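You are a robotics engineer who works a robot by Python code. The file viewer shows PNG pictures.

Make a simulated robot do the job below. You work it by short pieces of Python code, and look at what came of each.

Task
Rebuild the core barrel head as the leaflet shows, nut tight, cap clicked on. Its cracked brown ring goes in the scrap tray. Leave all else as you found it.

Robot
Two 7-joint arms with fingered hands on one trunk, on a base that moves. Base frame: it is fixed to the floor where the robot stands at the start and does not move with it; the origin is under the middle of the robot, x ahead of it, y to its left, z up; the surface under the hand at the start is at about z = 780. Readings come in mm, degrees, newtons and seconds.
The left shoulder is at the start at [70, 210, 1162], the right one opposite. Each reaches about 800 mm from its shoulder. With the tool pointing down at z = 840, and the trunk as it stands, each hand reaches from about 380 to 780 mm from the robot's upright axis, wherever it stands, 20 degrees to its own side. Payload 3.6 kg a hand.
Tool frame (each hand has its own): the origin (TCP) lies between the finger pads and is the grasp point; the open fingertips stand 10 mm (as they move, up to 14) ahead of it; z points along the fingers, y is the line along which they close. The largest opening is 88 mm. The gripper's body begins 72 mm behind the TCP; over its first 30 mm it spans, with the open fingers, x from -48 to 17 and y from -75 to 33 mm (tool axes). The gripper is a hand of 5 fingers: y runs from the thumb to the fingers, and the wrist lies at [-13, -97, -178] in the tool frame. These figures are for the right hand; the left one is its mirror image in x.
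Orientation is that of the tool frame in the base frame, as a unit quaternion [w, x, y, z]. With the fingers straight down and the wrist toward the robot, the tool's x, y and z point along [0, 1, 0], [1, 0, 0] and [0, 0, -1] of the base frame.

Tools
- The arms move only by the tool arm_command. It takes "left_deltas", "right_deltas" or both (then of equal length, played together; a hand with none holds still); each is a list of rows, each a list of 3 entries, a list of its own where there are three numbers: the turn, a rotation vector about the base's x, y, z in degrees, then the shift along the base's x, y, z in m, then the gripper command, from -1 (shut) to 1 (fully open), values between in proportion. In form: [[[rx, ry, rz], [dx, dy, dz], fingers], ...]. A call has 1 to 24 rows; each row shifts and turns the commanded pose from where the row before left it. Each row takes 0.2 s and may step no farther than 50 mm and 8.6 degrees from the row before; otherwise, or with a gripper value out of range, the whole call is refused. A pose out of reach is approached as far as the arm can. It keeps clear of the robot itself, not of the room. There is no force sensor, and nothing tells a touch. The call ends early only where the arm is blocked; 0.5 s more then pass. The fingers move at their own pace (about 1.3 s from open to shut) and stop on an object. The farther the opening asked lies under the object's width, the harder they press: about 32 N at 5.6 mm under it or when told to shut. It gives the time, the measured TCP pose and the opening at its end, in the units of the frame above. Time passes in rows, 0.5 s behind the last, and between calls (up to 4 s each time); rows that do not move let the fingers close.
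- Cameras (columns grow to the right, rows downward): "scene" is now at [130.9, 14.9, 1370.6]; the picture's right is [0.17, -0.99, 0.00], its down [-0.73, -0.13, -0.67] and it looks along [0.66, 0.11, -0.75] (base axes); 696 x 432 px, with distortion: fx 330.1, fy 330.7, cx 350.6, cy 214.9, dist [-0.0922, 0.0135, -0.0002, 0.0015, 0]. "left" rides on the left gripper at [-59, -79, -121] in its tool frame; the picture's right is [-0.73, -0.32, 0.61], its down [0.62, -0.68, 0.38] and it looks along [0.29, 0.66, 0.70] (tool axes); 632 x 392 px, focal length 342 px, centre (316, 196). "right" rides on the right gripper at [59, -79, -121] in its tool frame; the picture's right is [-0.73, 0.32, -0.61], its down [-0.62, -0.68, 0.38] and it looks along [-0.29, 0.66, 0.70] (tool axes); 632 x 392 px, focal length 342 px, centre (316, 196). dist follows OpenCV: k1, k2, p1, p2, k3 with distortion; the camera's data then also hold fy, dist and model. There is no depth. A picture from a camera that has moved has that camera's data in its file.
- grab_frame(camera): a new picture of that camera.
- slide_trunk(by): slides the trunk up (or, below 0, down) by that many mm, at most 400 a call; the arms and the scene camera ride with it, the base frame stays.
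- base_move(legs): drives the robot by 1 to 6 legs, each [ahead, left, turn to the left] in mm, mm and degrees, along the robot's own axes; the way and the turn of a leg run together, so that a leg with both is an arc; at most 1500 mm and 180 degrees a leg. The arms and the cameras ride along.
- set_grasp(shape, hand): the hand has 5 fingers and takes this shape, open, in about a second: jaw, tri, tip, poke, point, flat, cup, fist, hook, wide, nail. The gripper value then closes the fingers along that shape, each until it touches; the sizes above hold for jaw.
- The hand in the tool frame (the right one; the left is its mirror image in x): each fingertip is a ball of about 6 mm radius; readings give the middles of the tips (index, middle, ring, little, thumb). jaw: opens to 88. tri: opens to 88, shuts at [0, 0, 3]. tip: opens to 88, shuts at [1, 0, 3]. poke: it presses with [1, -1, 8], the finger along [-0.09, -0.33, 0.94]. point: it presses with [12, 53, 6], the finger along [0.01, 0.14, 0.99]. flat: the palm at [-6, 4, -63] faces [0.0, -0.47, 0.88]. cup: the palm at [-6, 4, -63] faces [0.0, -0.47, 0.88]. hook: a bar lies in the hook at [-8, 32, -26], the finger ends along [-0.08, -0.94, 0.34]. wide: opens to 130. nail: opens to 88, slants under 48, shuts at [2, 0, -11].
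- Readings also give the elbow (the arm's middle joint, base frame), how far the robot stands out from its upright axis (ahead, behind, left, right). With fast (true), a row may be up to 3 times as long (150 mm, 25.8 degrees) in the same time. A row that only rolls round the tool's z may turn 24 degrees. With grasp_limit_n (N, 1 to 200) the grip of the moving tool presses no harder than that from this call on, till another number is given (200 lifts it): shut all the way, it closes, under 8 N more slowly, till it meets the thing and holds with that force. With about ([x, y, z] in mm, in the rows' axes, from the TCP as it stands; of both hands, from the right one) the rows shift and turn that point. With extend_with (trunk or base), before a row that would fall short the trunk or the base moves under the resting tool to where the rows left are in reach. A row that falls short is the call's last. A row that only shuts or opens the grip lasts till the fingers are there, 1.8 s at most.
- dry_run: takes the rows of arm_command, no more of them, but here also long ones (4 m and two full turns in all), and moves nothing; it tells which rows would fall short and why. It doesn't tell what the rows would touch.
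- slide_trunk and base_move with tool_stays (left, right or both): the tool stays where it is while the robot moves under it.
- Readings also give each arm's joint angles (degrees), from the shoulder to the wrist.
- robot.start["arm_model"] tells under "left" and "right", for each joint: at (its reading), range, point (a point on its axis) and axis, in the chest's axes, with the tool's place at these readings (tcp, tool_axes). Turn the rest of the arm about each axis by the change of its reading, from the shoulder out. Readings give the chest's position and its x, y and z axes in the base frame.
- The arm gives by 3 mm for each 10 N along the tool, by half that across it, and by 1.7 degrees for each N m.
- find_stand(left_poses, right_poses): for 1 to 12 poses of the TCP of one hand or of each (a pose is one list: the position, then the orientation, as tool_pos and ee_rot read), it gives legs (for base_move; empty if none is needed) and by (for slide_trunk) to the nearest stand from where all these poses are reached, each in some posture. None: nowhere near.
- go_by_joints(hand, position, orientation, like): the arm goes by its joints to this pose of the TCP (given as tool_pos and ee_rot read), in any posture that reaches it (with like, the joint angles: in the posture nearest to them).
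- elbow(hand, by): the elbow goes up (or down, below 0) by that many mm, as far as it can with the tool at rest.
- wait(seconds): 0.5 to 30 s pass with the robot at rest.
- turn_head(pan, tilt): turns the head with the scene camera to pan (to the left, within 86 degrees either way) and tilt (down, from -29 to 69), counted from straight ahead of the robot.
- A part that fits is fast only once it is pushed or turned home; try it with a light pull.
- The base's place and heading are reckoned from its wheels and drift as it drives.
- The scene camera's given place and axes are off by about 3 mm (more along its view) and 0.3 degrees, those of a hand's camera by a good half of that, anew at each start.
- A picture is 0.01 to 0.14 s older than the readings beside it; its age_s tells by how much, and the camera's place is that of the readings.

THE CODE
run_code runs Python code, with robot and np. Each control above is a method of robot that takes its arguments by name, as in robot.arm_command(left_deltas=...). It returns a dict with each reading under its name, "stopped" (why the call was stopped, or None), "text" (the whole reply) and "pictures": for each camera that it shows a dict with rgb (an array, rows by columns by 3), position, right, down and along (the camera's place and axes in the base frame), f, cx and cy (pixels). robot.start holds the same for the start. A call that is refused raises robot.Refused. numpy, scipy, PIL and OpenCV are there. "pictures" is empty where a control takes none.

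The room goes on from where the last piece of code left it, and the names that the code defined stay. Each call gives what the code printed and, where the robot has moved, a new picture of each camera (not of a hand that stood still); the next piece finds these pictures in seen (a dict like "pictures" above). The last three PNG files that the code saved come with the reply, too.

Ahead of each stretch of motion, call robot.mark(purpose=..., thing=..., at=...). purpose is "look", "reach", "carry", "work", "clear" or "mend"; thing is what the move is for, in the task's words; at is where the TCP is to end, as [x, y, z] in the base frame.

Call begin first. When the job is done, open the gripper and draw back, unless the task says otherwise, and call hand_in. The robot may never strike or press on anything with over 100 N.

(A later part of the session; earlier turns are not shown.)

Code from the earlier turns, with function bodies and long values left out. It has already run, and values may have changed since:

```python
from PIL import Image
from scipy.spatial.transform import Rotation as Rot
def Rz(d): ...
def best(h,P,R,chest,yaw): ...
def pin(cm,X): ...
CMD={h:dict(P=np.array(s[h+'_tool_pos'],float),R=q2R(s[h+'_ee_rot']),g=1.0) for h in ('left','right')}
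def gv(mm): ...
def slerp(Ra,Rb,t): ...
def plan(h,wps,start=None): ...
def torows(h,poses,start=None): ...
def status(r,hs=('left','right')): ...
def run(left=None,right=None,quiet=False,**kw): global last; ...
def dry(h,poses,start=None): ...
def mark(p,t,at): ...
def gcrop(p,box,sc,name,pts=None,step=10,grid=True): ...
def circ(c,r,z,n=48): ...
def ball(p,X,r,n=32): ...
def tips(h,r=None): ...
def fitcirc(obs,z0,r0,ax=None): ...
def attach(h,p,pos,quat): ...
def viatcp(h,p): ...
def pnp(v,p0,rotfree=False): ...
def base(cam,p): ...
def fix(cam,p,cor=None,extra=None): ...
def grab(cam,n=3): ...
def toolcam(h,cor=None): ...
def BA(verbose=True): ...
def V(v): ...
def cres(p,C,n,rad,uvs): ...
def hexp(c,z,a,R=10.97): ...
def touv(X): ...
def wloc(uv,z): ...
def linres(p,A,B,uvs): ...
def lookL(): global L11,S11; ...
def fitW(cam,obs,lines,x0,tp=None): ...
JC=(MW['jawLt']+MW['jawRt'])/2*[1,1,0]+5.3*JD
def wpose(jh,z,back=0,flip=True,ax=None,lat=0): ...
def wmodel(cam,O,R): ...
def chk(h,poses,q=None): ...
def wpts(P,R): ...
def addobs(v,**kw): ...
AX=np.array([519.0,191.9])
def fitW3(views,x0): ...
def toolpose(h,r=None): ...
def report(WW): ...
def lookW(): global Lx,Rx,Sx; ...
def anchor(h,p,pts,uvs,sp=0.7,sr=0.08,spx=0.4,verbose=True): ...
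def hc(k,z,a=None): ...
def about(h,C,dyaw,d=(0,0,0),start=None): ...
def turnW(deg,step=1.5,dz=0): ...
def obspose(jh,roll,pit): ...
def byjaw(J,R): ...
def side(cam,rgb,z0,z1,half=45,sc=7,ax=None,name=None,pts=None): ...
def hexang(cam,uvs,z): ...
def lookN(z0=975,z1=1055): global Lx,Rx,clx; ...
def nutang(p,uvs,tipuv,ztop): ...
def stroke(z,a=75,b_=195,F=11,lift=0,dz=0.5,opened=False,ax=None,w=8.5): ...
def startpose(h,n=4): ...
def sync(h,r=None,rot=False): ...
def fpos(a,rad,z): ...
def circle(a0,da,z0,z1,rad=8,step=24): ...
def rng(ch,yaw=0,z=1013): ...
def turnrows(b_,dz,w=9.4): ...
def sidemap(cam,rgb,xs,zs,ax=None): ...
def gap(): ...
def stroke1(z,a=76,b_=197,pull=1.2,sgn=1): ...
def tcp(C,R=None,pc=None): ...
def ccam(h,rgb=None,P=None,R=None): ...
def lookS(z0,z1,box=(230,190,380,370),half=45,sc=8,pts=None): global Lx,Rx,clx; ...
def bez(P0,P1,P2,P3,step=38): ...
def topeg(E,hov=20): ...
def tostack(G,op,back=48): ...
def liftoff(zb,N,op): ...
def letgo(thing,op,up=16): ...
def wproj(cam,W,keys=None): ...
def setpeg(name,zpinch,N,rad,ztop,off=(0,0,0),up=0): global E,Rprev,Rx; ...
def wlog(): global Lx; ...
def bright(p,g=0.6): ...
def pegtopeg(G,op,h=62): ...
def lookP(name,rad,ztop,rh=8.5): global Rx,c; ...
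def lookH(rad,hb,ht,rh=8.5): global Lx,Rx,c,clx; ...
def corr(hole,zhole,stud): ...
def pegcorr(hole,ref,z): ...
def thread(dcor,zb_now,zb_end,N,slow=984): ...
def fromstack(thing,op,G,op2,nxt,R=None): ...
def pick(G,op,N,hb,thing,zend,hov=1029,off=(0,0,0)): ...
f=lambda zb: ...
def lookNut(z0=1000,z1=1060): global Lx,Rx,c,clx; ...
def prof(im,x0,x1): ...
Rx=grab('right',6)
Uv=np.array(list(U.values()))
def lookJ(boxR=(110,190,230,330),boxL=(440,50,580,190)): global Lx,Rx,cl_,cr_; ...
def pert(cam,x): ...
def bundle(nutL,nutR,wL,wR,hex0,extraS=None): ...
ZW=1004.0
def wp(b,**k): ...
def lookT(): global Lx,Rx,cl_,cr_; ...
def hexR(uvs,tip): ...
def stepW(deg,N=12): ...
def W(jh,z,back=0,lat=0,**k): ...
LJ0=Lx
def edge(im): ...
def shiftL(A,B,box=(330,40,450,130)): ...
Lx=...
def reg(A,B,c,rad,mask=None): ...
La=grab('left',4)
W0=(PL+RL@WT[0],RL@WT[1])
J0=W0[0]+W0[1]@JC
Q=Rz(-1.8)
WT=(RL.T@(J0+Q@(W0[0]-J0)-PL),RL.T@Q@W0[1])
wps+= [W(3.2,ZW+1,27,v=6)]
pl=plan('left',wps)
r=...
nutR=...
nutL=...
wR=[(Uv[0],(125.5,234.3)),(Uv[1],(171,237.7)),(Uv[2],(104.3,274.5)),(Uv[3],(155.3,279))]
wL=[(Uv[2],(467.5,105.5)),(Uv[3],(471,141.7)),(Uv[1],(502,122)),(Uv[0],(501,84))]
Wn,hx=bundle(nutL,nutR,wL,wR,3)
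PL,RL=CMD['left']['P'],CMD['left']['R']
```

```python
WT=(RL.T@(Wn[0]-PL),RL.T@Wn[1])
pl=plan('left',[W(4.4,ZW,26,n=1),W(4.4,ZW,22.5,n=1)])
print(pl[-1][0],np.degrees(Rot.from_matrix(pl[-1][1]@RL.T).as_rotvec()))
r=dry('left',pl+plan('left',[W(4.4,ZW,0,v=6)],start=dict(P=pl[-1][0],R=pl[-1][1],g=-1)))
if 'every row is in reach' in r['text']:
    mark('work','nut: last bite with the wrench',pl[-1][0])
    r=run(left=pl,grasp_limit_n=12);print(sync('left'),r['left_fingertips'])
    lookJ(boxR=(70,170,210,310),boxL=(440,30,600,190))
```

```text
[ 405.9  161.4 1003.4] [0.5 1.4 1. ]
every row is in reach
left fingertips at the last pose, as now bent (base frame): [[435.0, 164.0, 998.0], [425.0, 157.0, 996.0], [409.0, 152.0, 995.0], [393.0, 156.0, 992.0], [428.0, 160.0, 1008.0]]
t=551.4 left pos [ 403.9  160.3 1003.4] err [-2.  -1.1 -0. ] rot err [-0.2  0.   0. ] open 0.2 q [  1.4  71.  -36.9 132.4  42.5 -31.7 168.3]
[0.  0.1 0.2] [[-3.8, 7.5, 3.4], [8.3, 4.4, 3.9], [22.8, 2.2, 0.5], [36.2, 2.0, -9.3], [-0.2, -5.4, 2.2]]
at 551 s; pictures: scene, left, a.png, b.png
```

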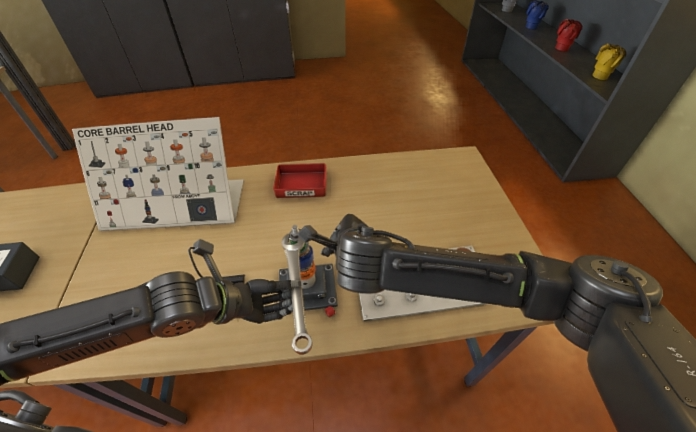

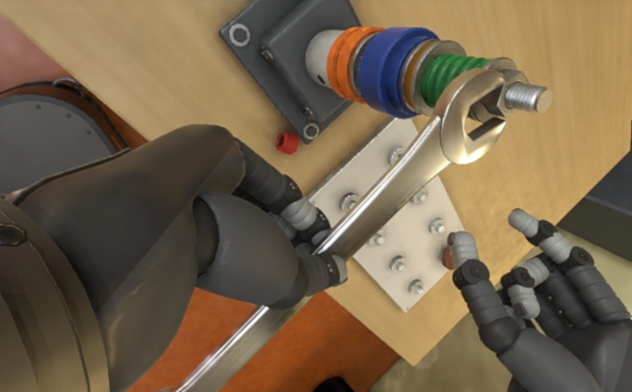

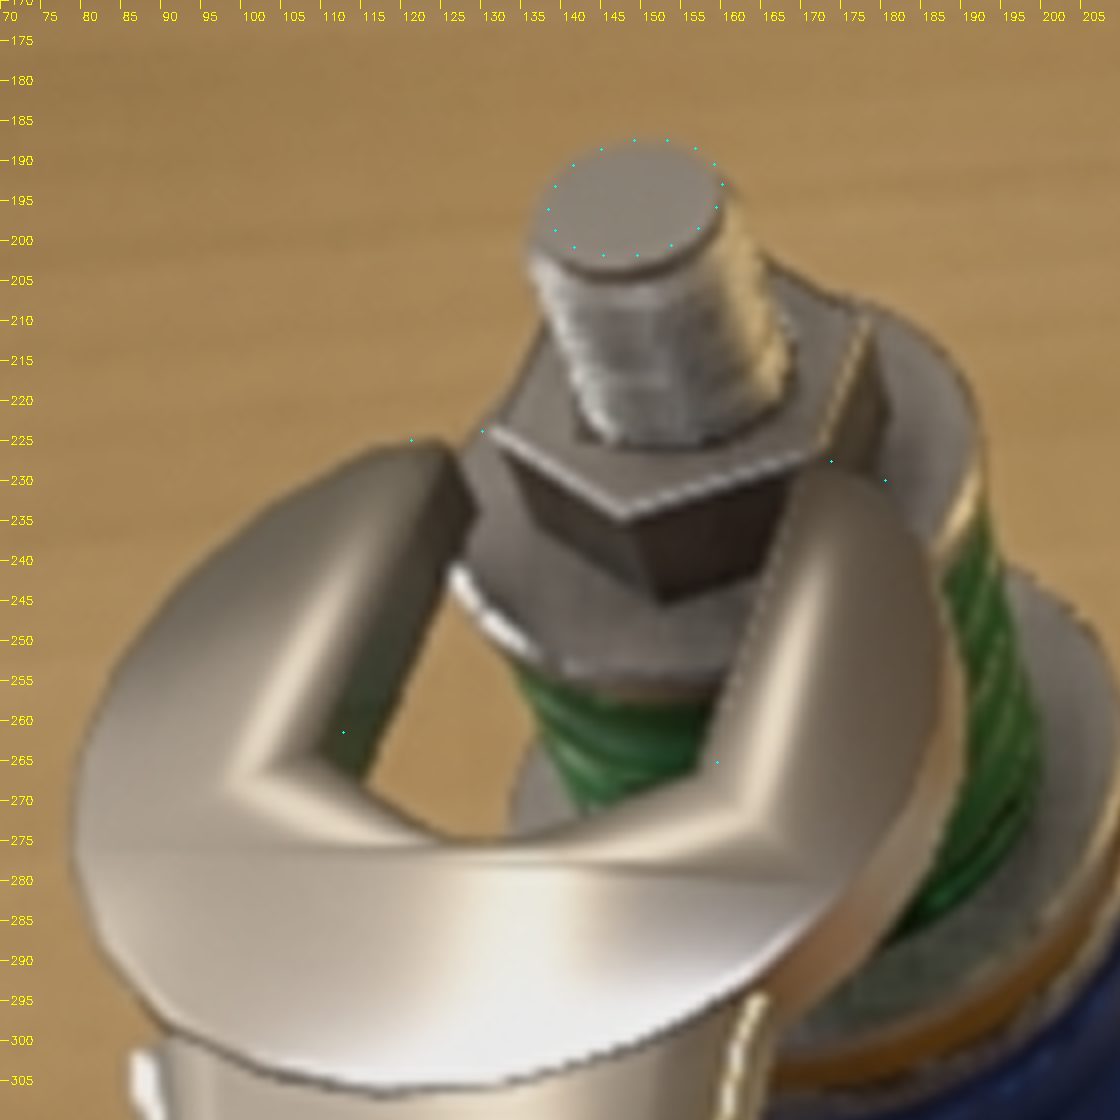

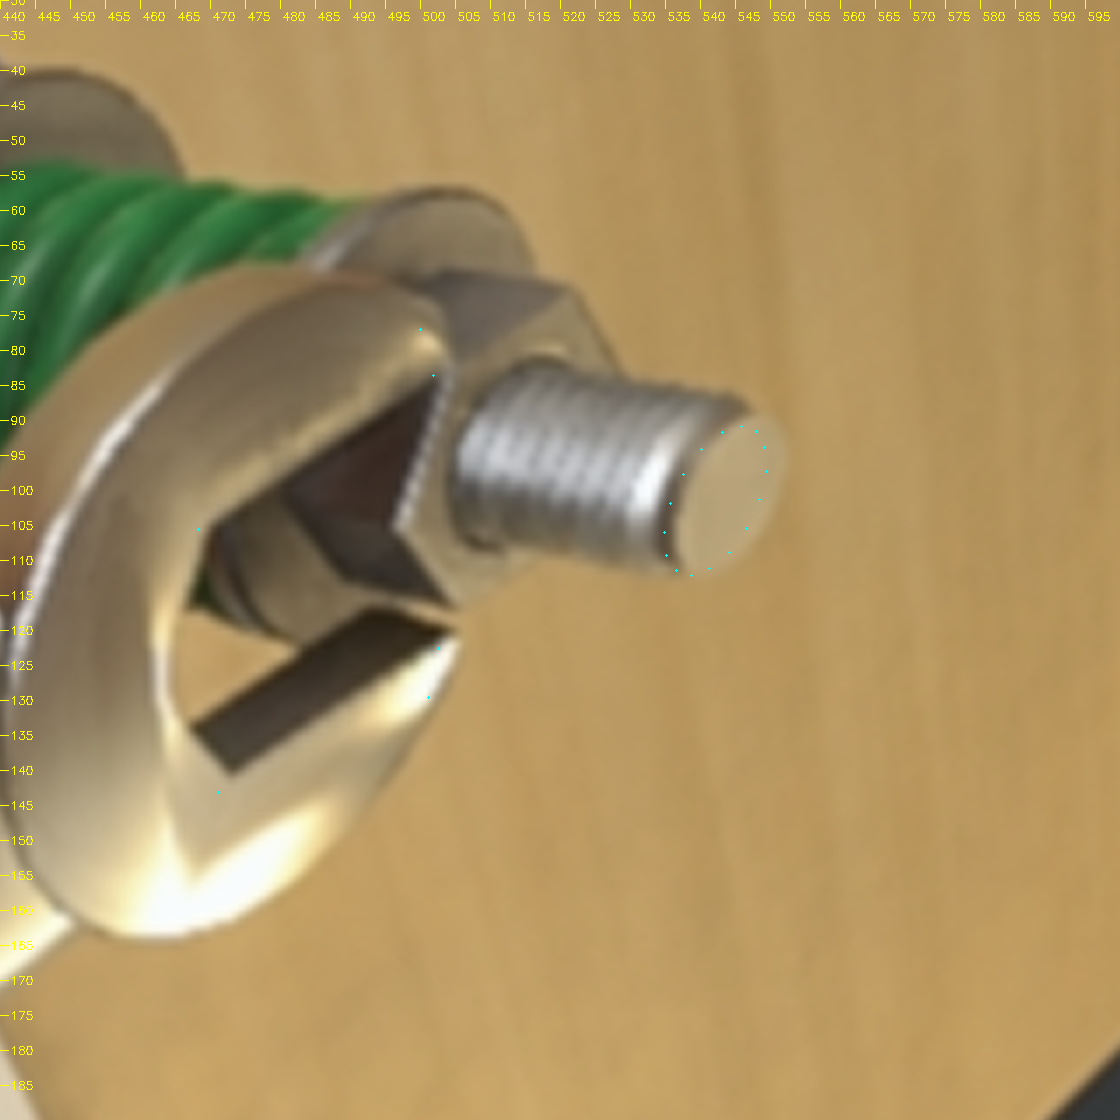

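```python
pl=plan('left',[W(4.4,ZW-.7,21.5,lat=-1.3),W(4.4,ZW-.7,12,lat=-1.1,v=4),W(4.4,ZW-.7,0.5,lat=-.6,v=5)])
mark('work','nut: last bite with the wrench',pl[-1][0])
r=run(left=pl,grasp_limit_n=12);print(sync('left'),r['left_fingertips'])
lookJ(boxR=(90,170,220,290),boxL=(420,45,560,185))
```

```text
t=553.1 left pos [ 427.4  163.2 1003.8] err [-0.4  0.7  1.1] rot err [-0.3 -0.1 -0.2] open 0.2 q [  0.1  65.1 -30.4 128.8  50.3 -36.5 158.1]
[ 0.1  0.  -0.1] [[-3.8, 7.5, 3.4], [8.2, 4.7, 3.0], [23.8, 2.0, 1.0], [36.2, 2.0, -9.3], [-0.2, -5.4, 2.2]]
at 553 s; pictures: scene, left, a.png, b.png
```

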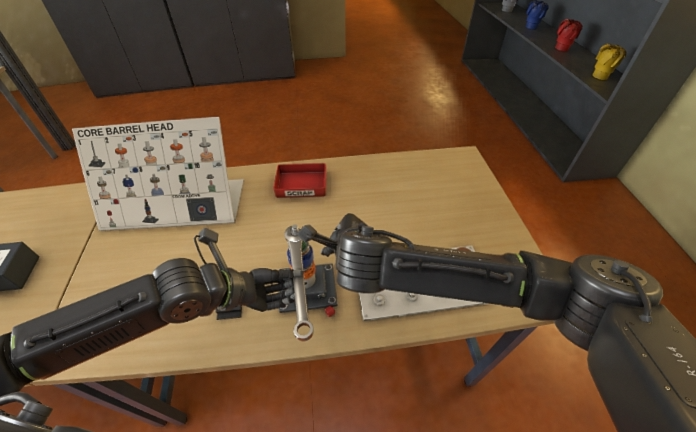

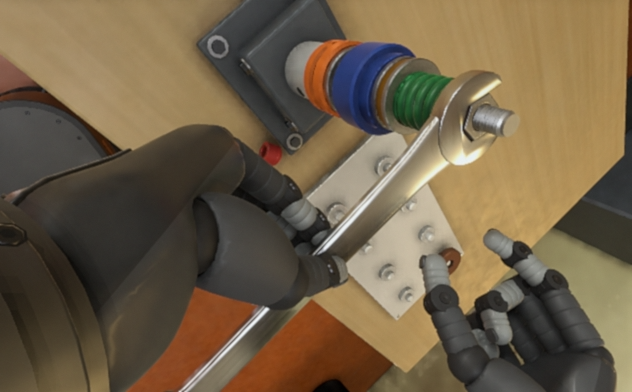

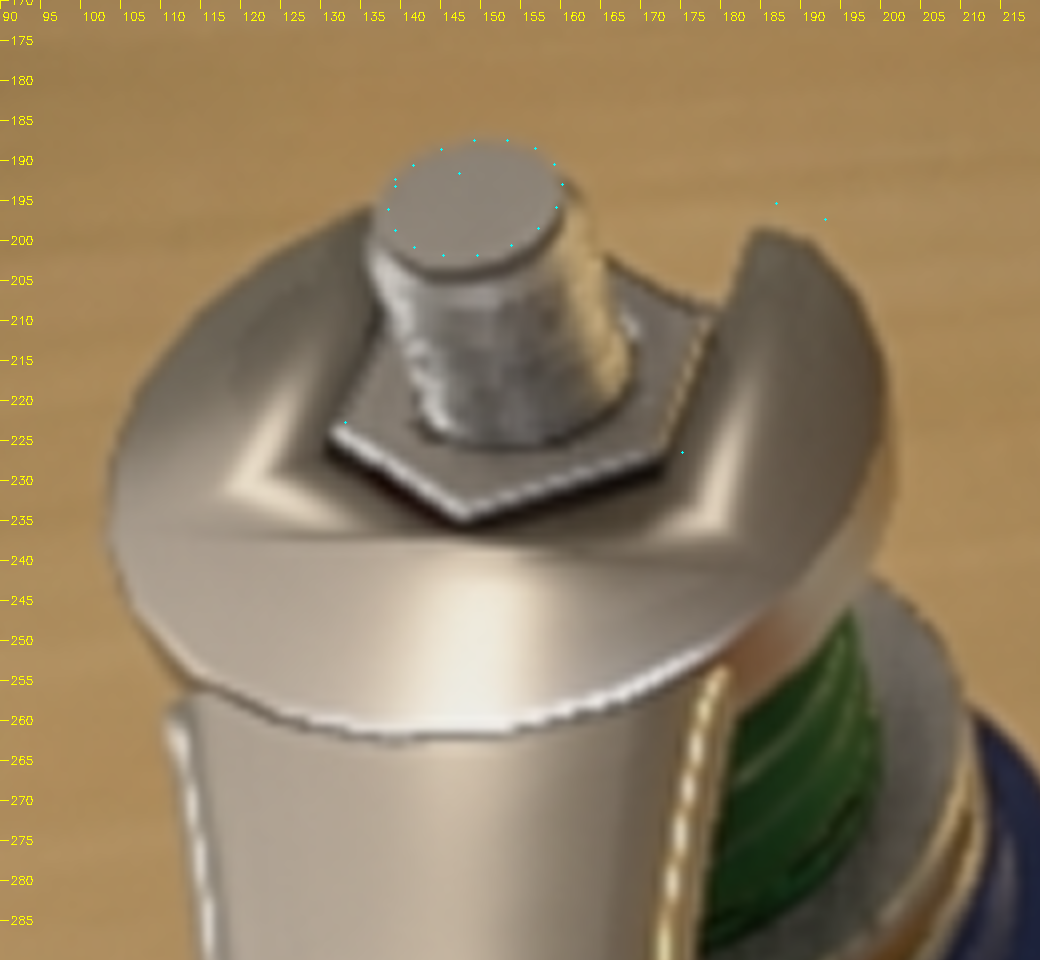

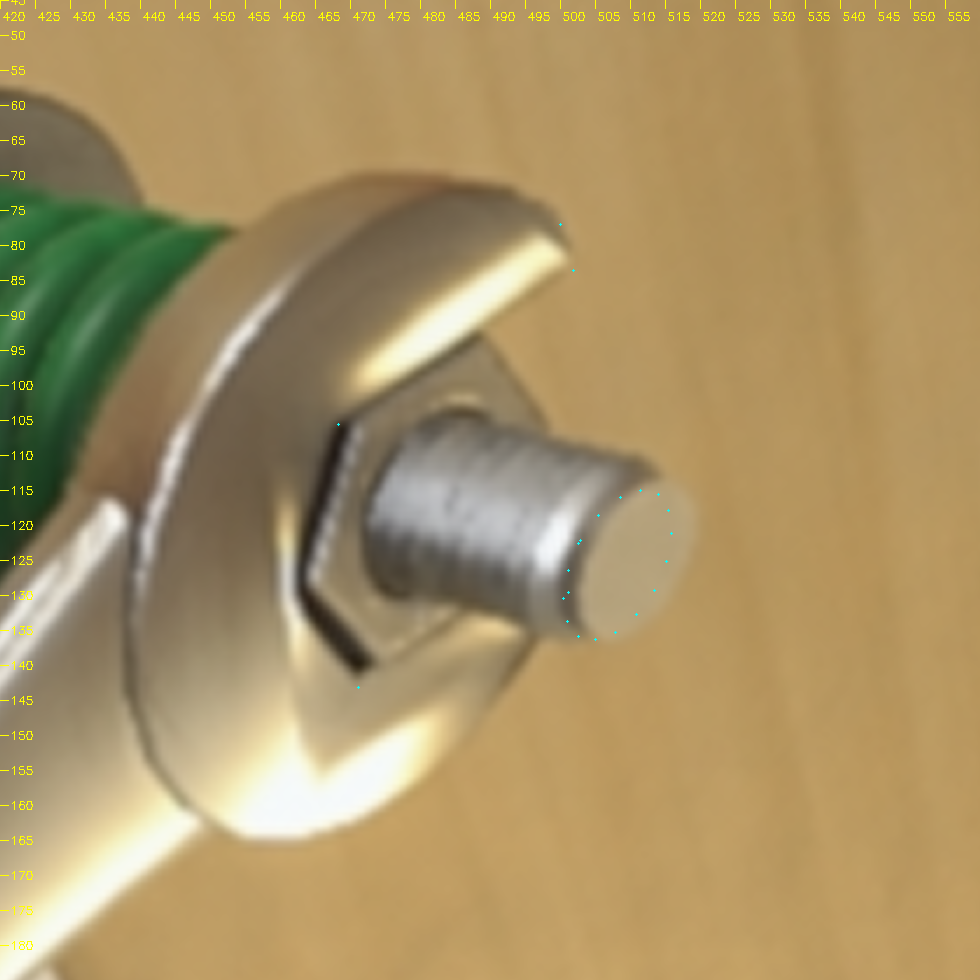

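```python
LJ0=Lx
def showE(*ps): Image.fromarray(np.hstack([gcrop(p,(290,200,380,310),5,None,step=10) for p in ps])).save('e.png')
pl=plan('left',[dict(n=1)]+[W(jh,ZW-.7,0.3,lat=-.3) for jh in (2.5,0.5,-1.5,-3.5,-5.5,-7.5)])
mark('work','nut, with the wrench',pl[-1][0])
r=run(left=pl,grasp_limit_n=18);e=(np.array(r['left_tool_pos'])-CMD['left']['P'])@CMD['left']['R'];print('tool err',e,sync('left'),r['left_fingertips']);lookT();showE(LJ0,Lx)
```

```text
t=555.0 left pos [ 421.8  179.7 1003. ] err [-2.2 -2.5  0.3] rot err [-0.2  0.4 -0.2] open 0.2 q [  7.1  71.4 -36.  121.9  81.  -32.5 126.7]
tool err [ 2.6 -1.3  1.6] [ 0.4  0.1 -0.1] [[-10.3, 5.7, 2.9], [9.1, 2.3, 2.2], [23.4, -2.4, -1.5], [36.2, 2.0, -9.3], [-2.3, -8.6, 3.1]]
at 555 s; pictures: scene, left, a.png, b.png, e.png
```

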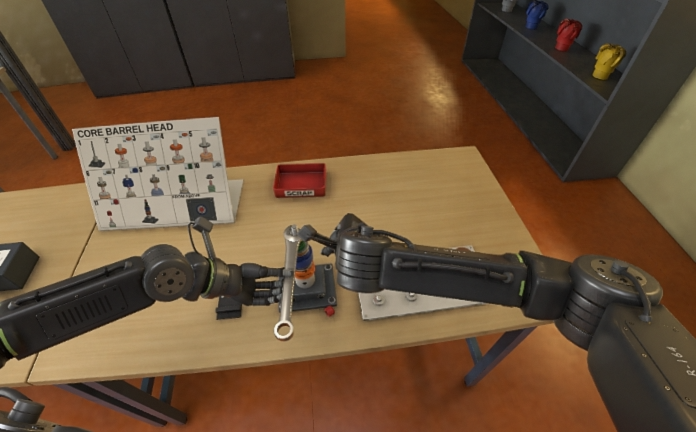

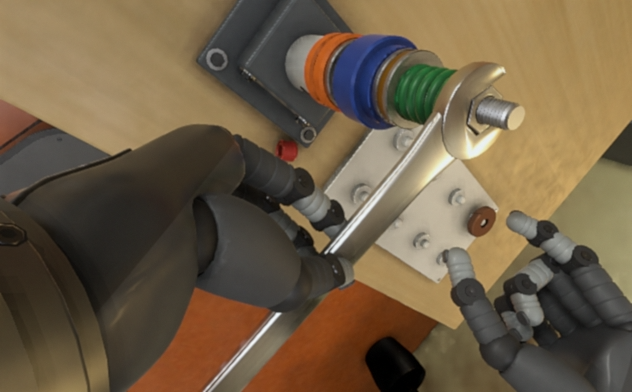

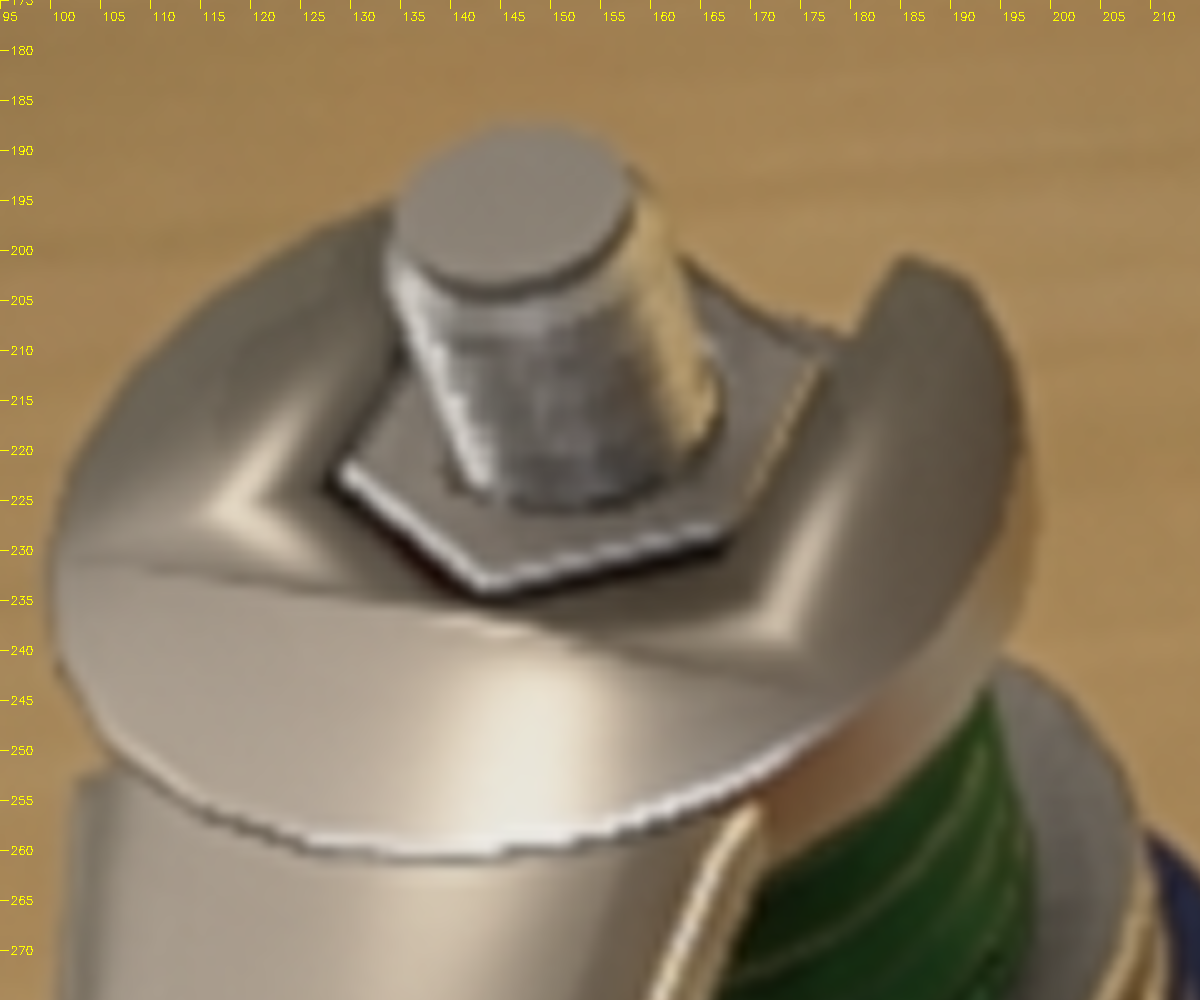

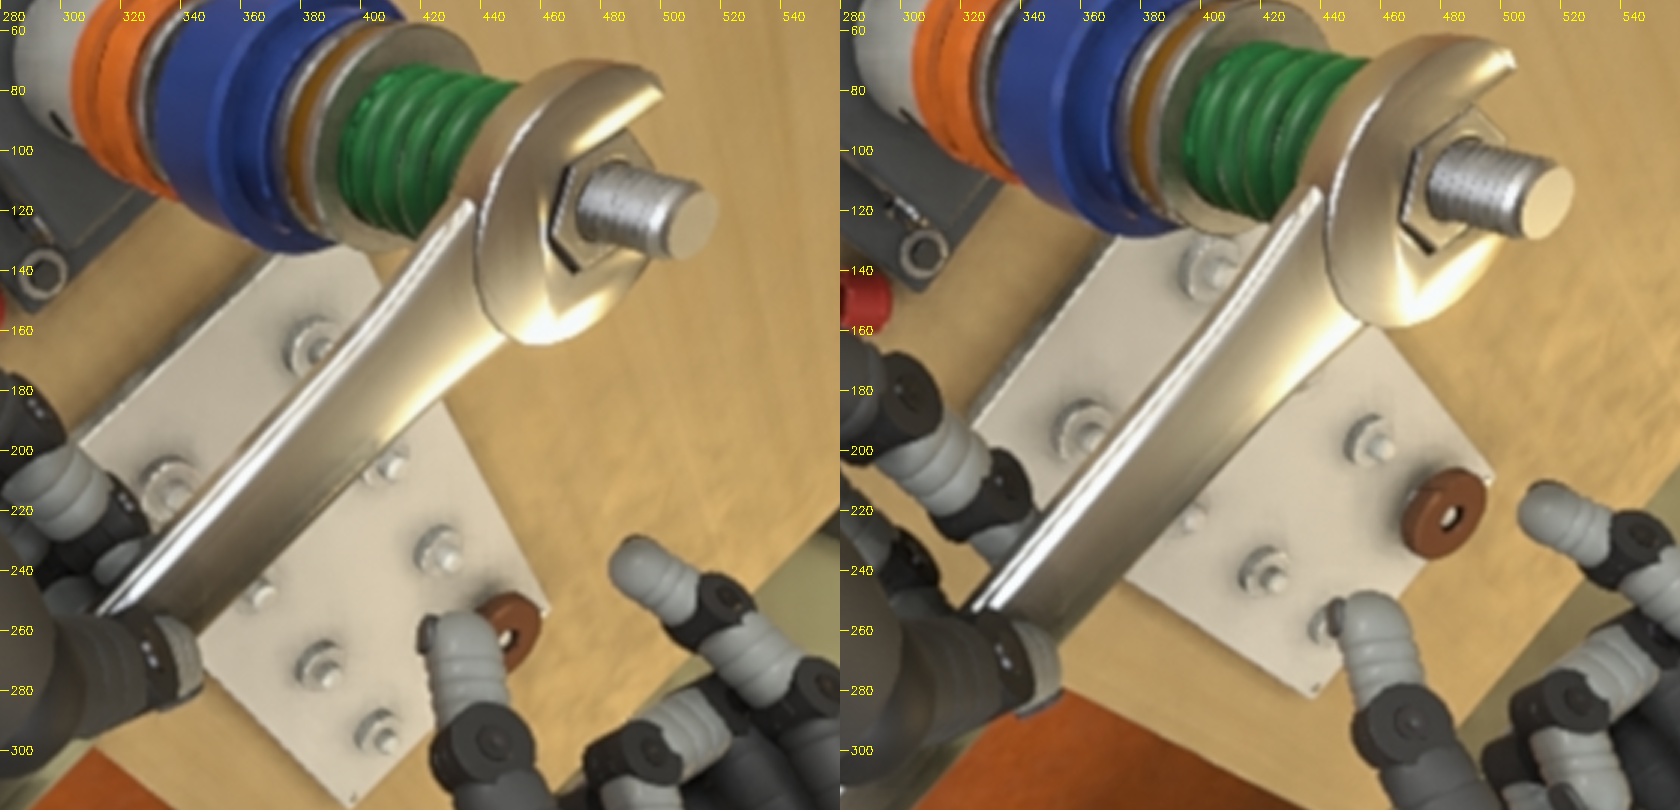

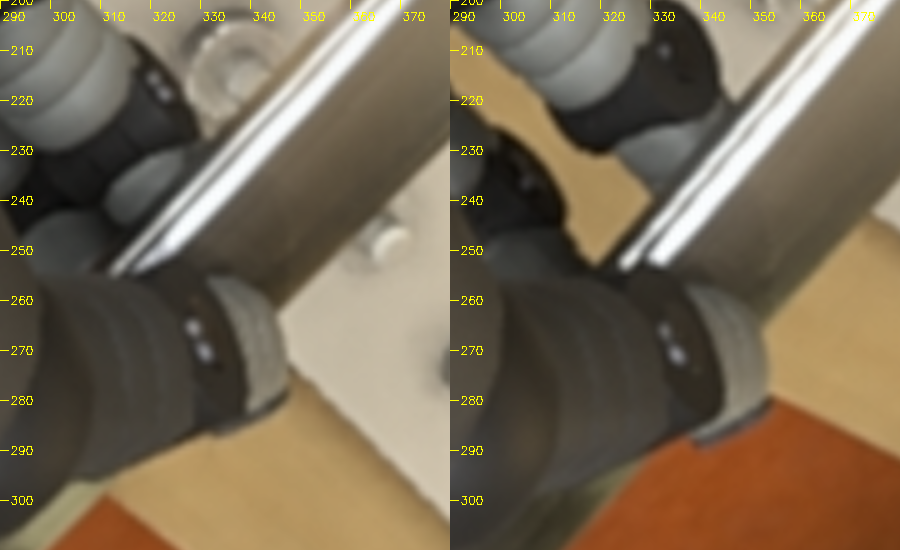

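```python
hexR([(129,221.8),(143.7,233),(167.7,227.5),(176.7,211)],(146.3,195.8))
L18=Lx
stepW(-7,14);showE(LJ0,L18,Lx)
```

```text
edges [59.9 56.9 56.4] radial [ 0.5 58.6 56.9 55.2] mean 57.7 42.8
t=556.4 left pos [ 422.9  188.8 1002.3] err [-1.  -5.1 -0.4] rot err [-0.6  0.1  0. ] open 0.2 q [  8.4  71.2 -34.6 116.9  96.2 -37.5 107.9]
tool err [ 1.8 -0.8  4.8] [-0.5 -0.2 -0.4] [[-1.9, 6.6, 2.9], [8.2, 3.5, 2.3], [23.8, -0.2, 0.2], [36.2, 2.0, -9.3], [-2.0, -6.6, 3.0]]
at 556 s; pictures: scene, left, a.png, b.png, e.png
```

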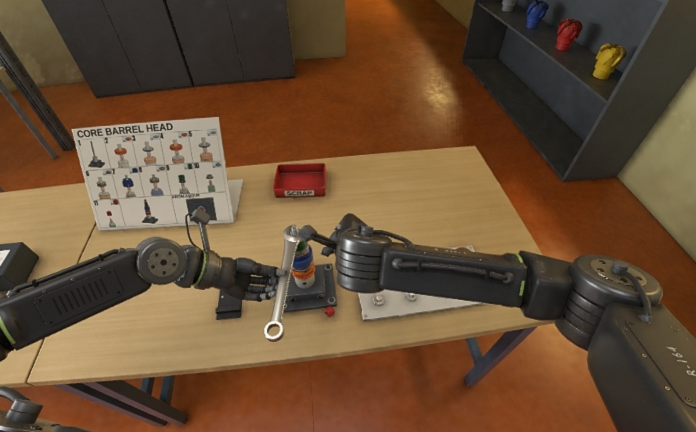

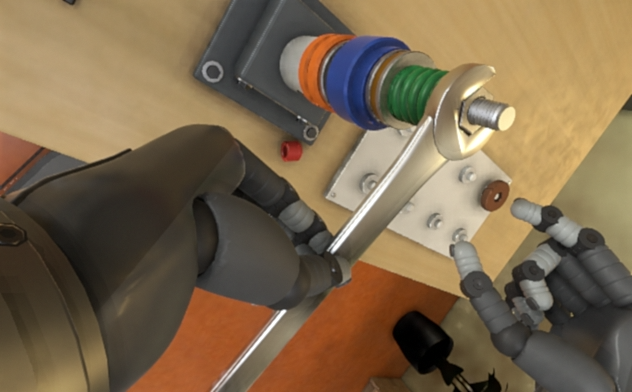

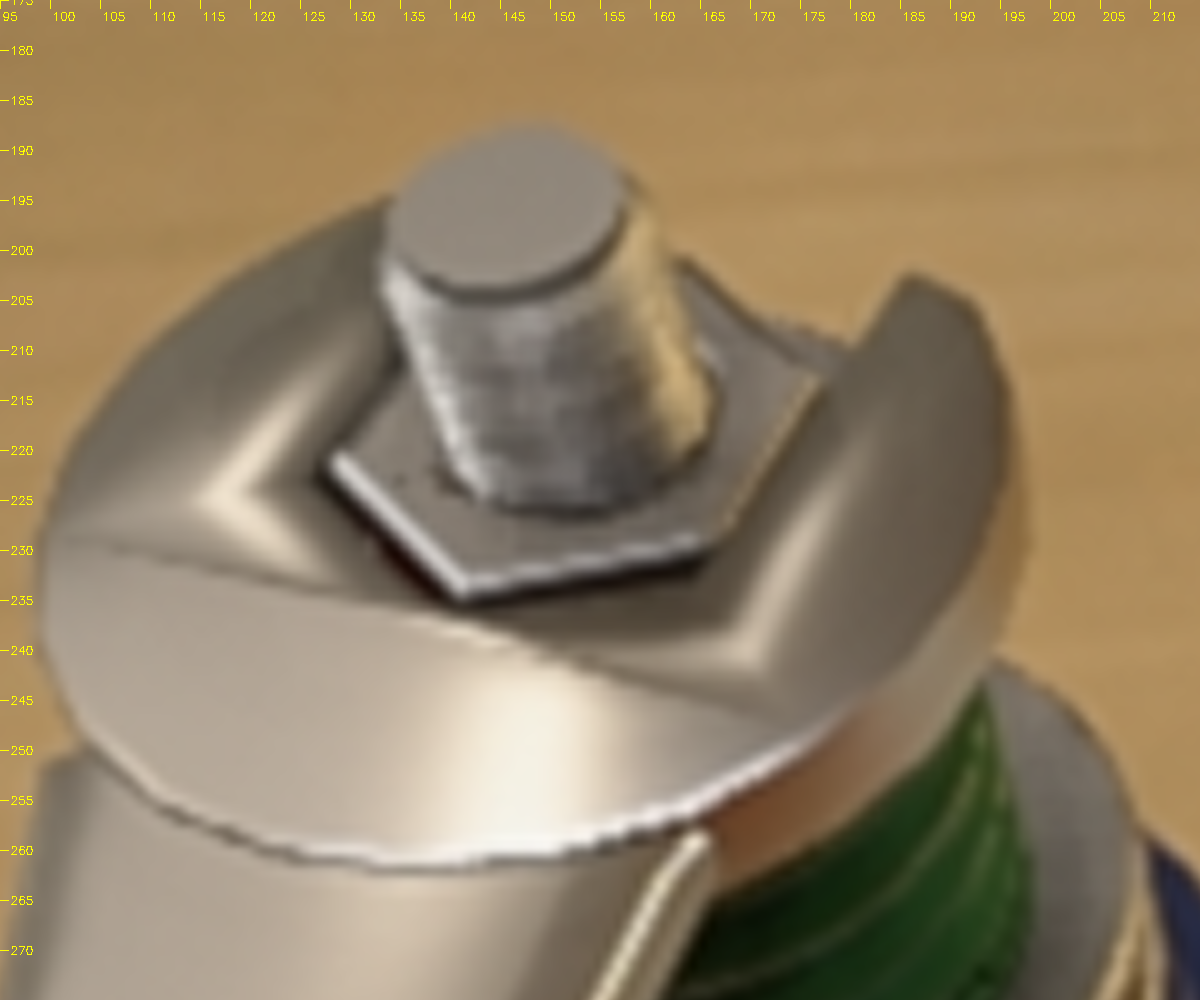

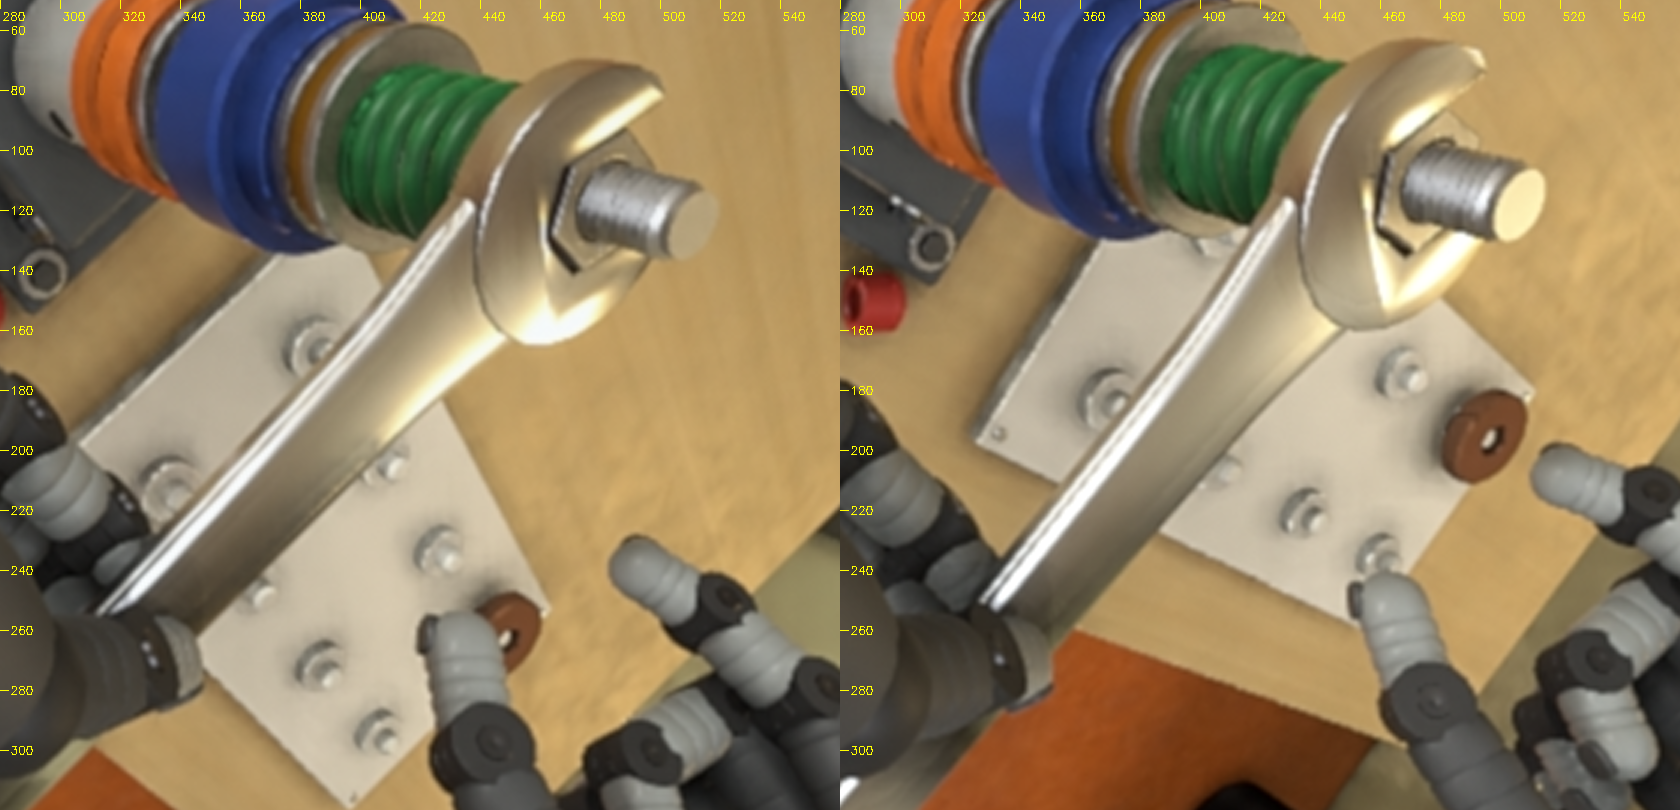

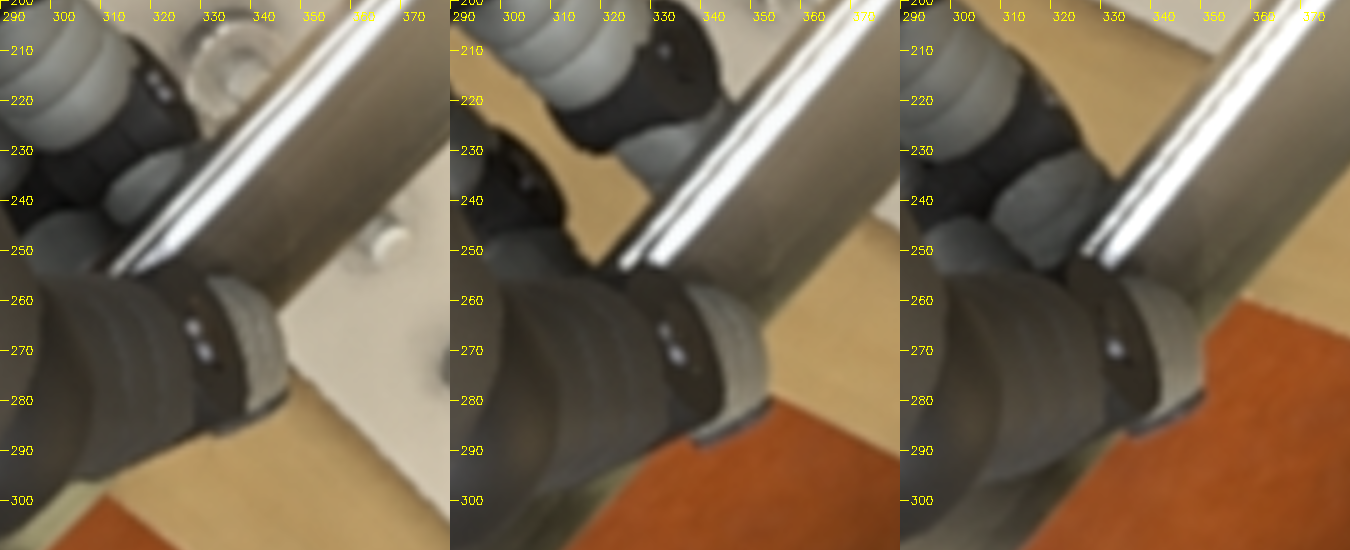

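```python
hexR([(128.3,220.7),(141.3,233.5),(165.5,229),(176,212.7)],(145.7,196))
mark('clear','nut, now tight',about('left',AX,10)['P'])
r=run(left=turnW(4,2),grasp_limit_n=12,quiet=True);sync('left')
r=run(left=plan('left',[dict(n=1)])+turnW(6.5,1.3),grasp_limit_n=2,quiet=True);sync('left')
La=grab('left',3)
r=run(left=plan('left',[dict(n=2)]),grasp_limit_n=10);print(sync('left'),r['left_fingertips'])
lookT();showE(LJ0,La,Lx)
```

```text
edges [54.2 53.5 52.5] radial [56.1 54.9 51.9 50. ] mean 53.4 53.2
t=560.0 left pos [ 425.4  177.8 1002.4] err [ 0.8  1.5 -0. ] rot err [-0.5  0.  -0.1] open 0.2 q [  5.9  71.1 -35.7 123.8  72.6 -30.9 136.3]
[ 0.4 -0.1  0.4] [[-3.9, 8.1, 3.4], [9.0, 4.7, 4.2], [23.2, 1.4, 1.1], [36.2, 2.0, -9.3], [0.5, -5.8, 2.4]]
at 560 s; pictures: scene, left, a.png, b.png, e.png
```

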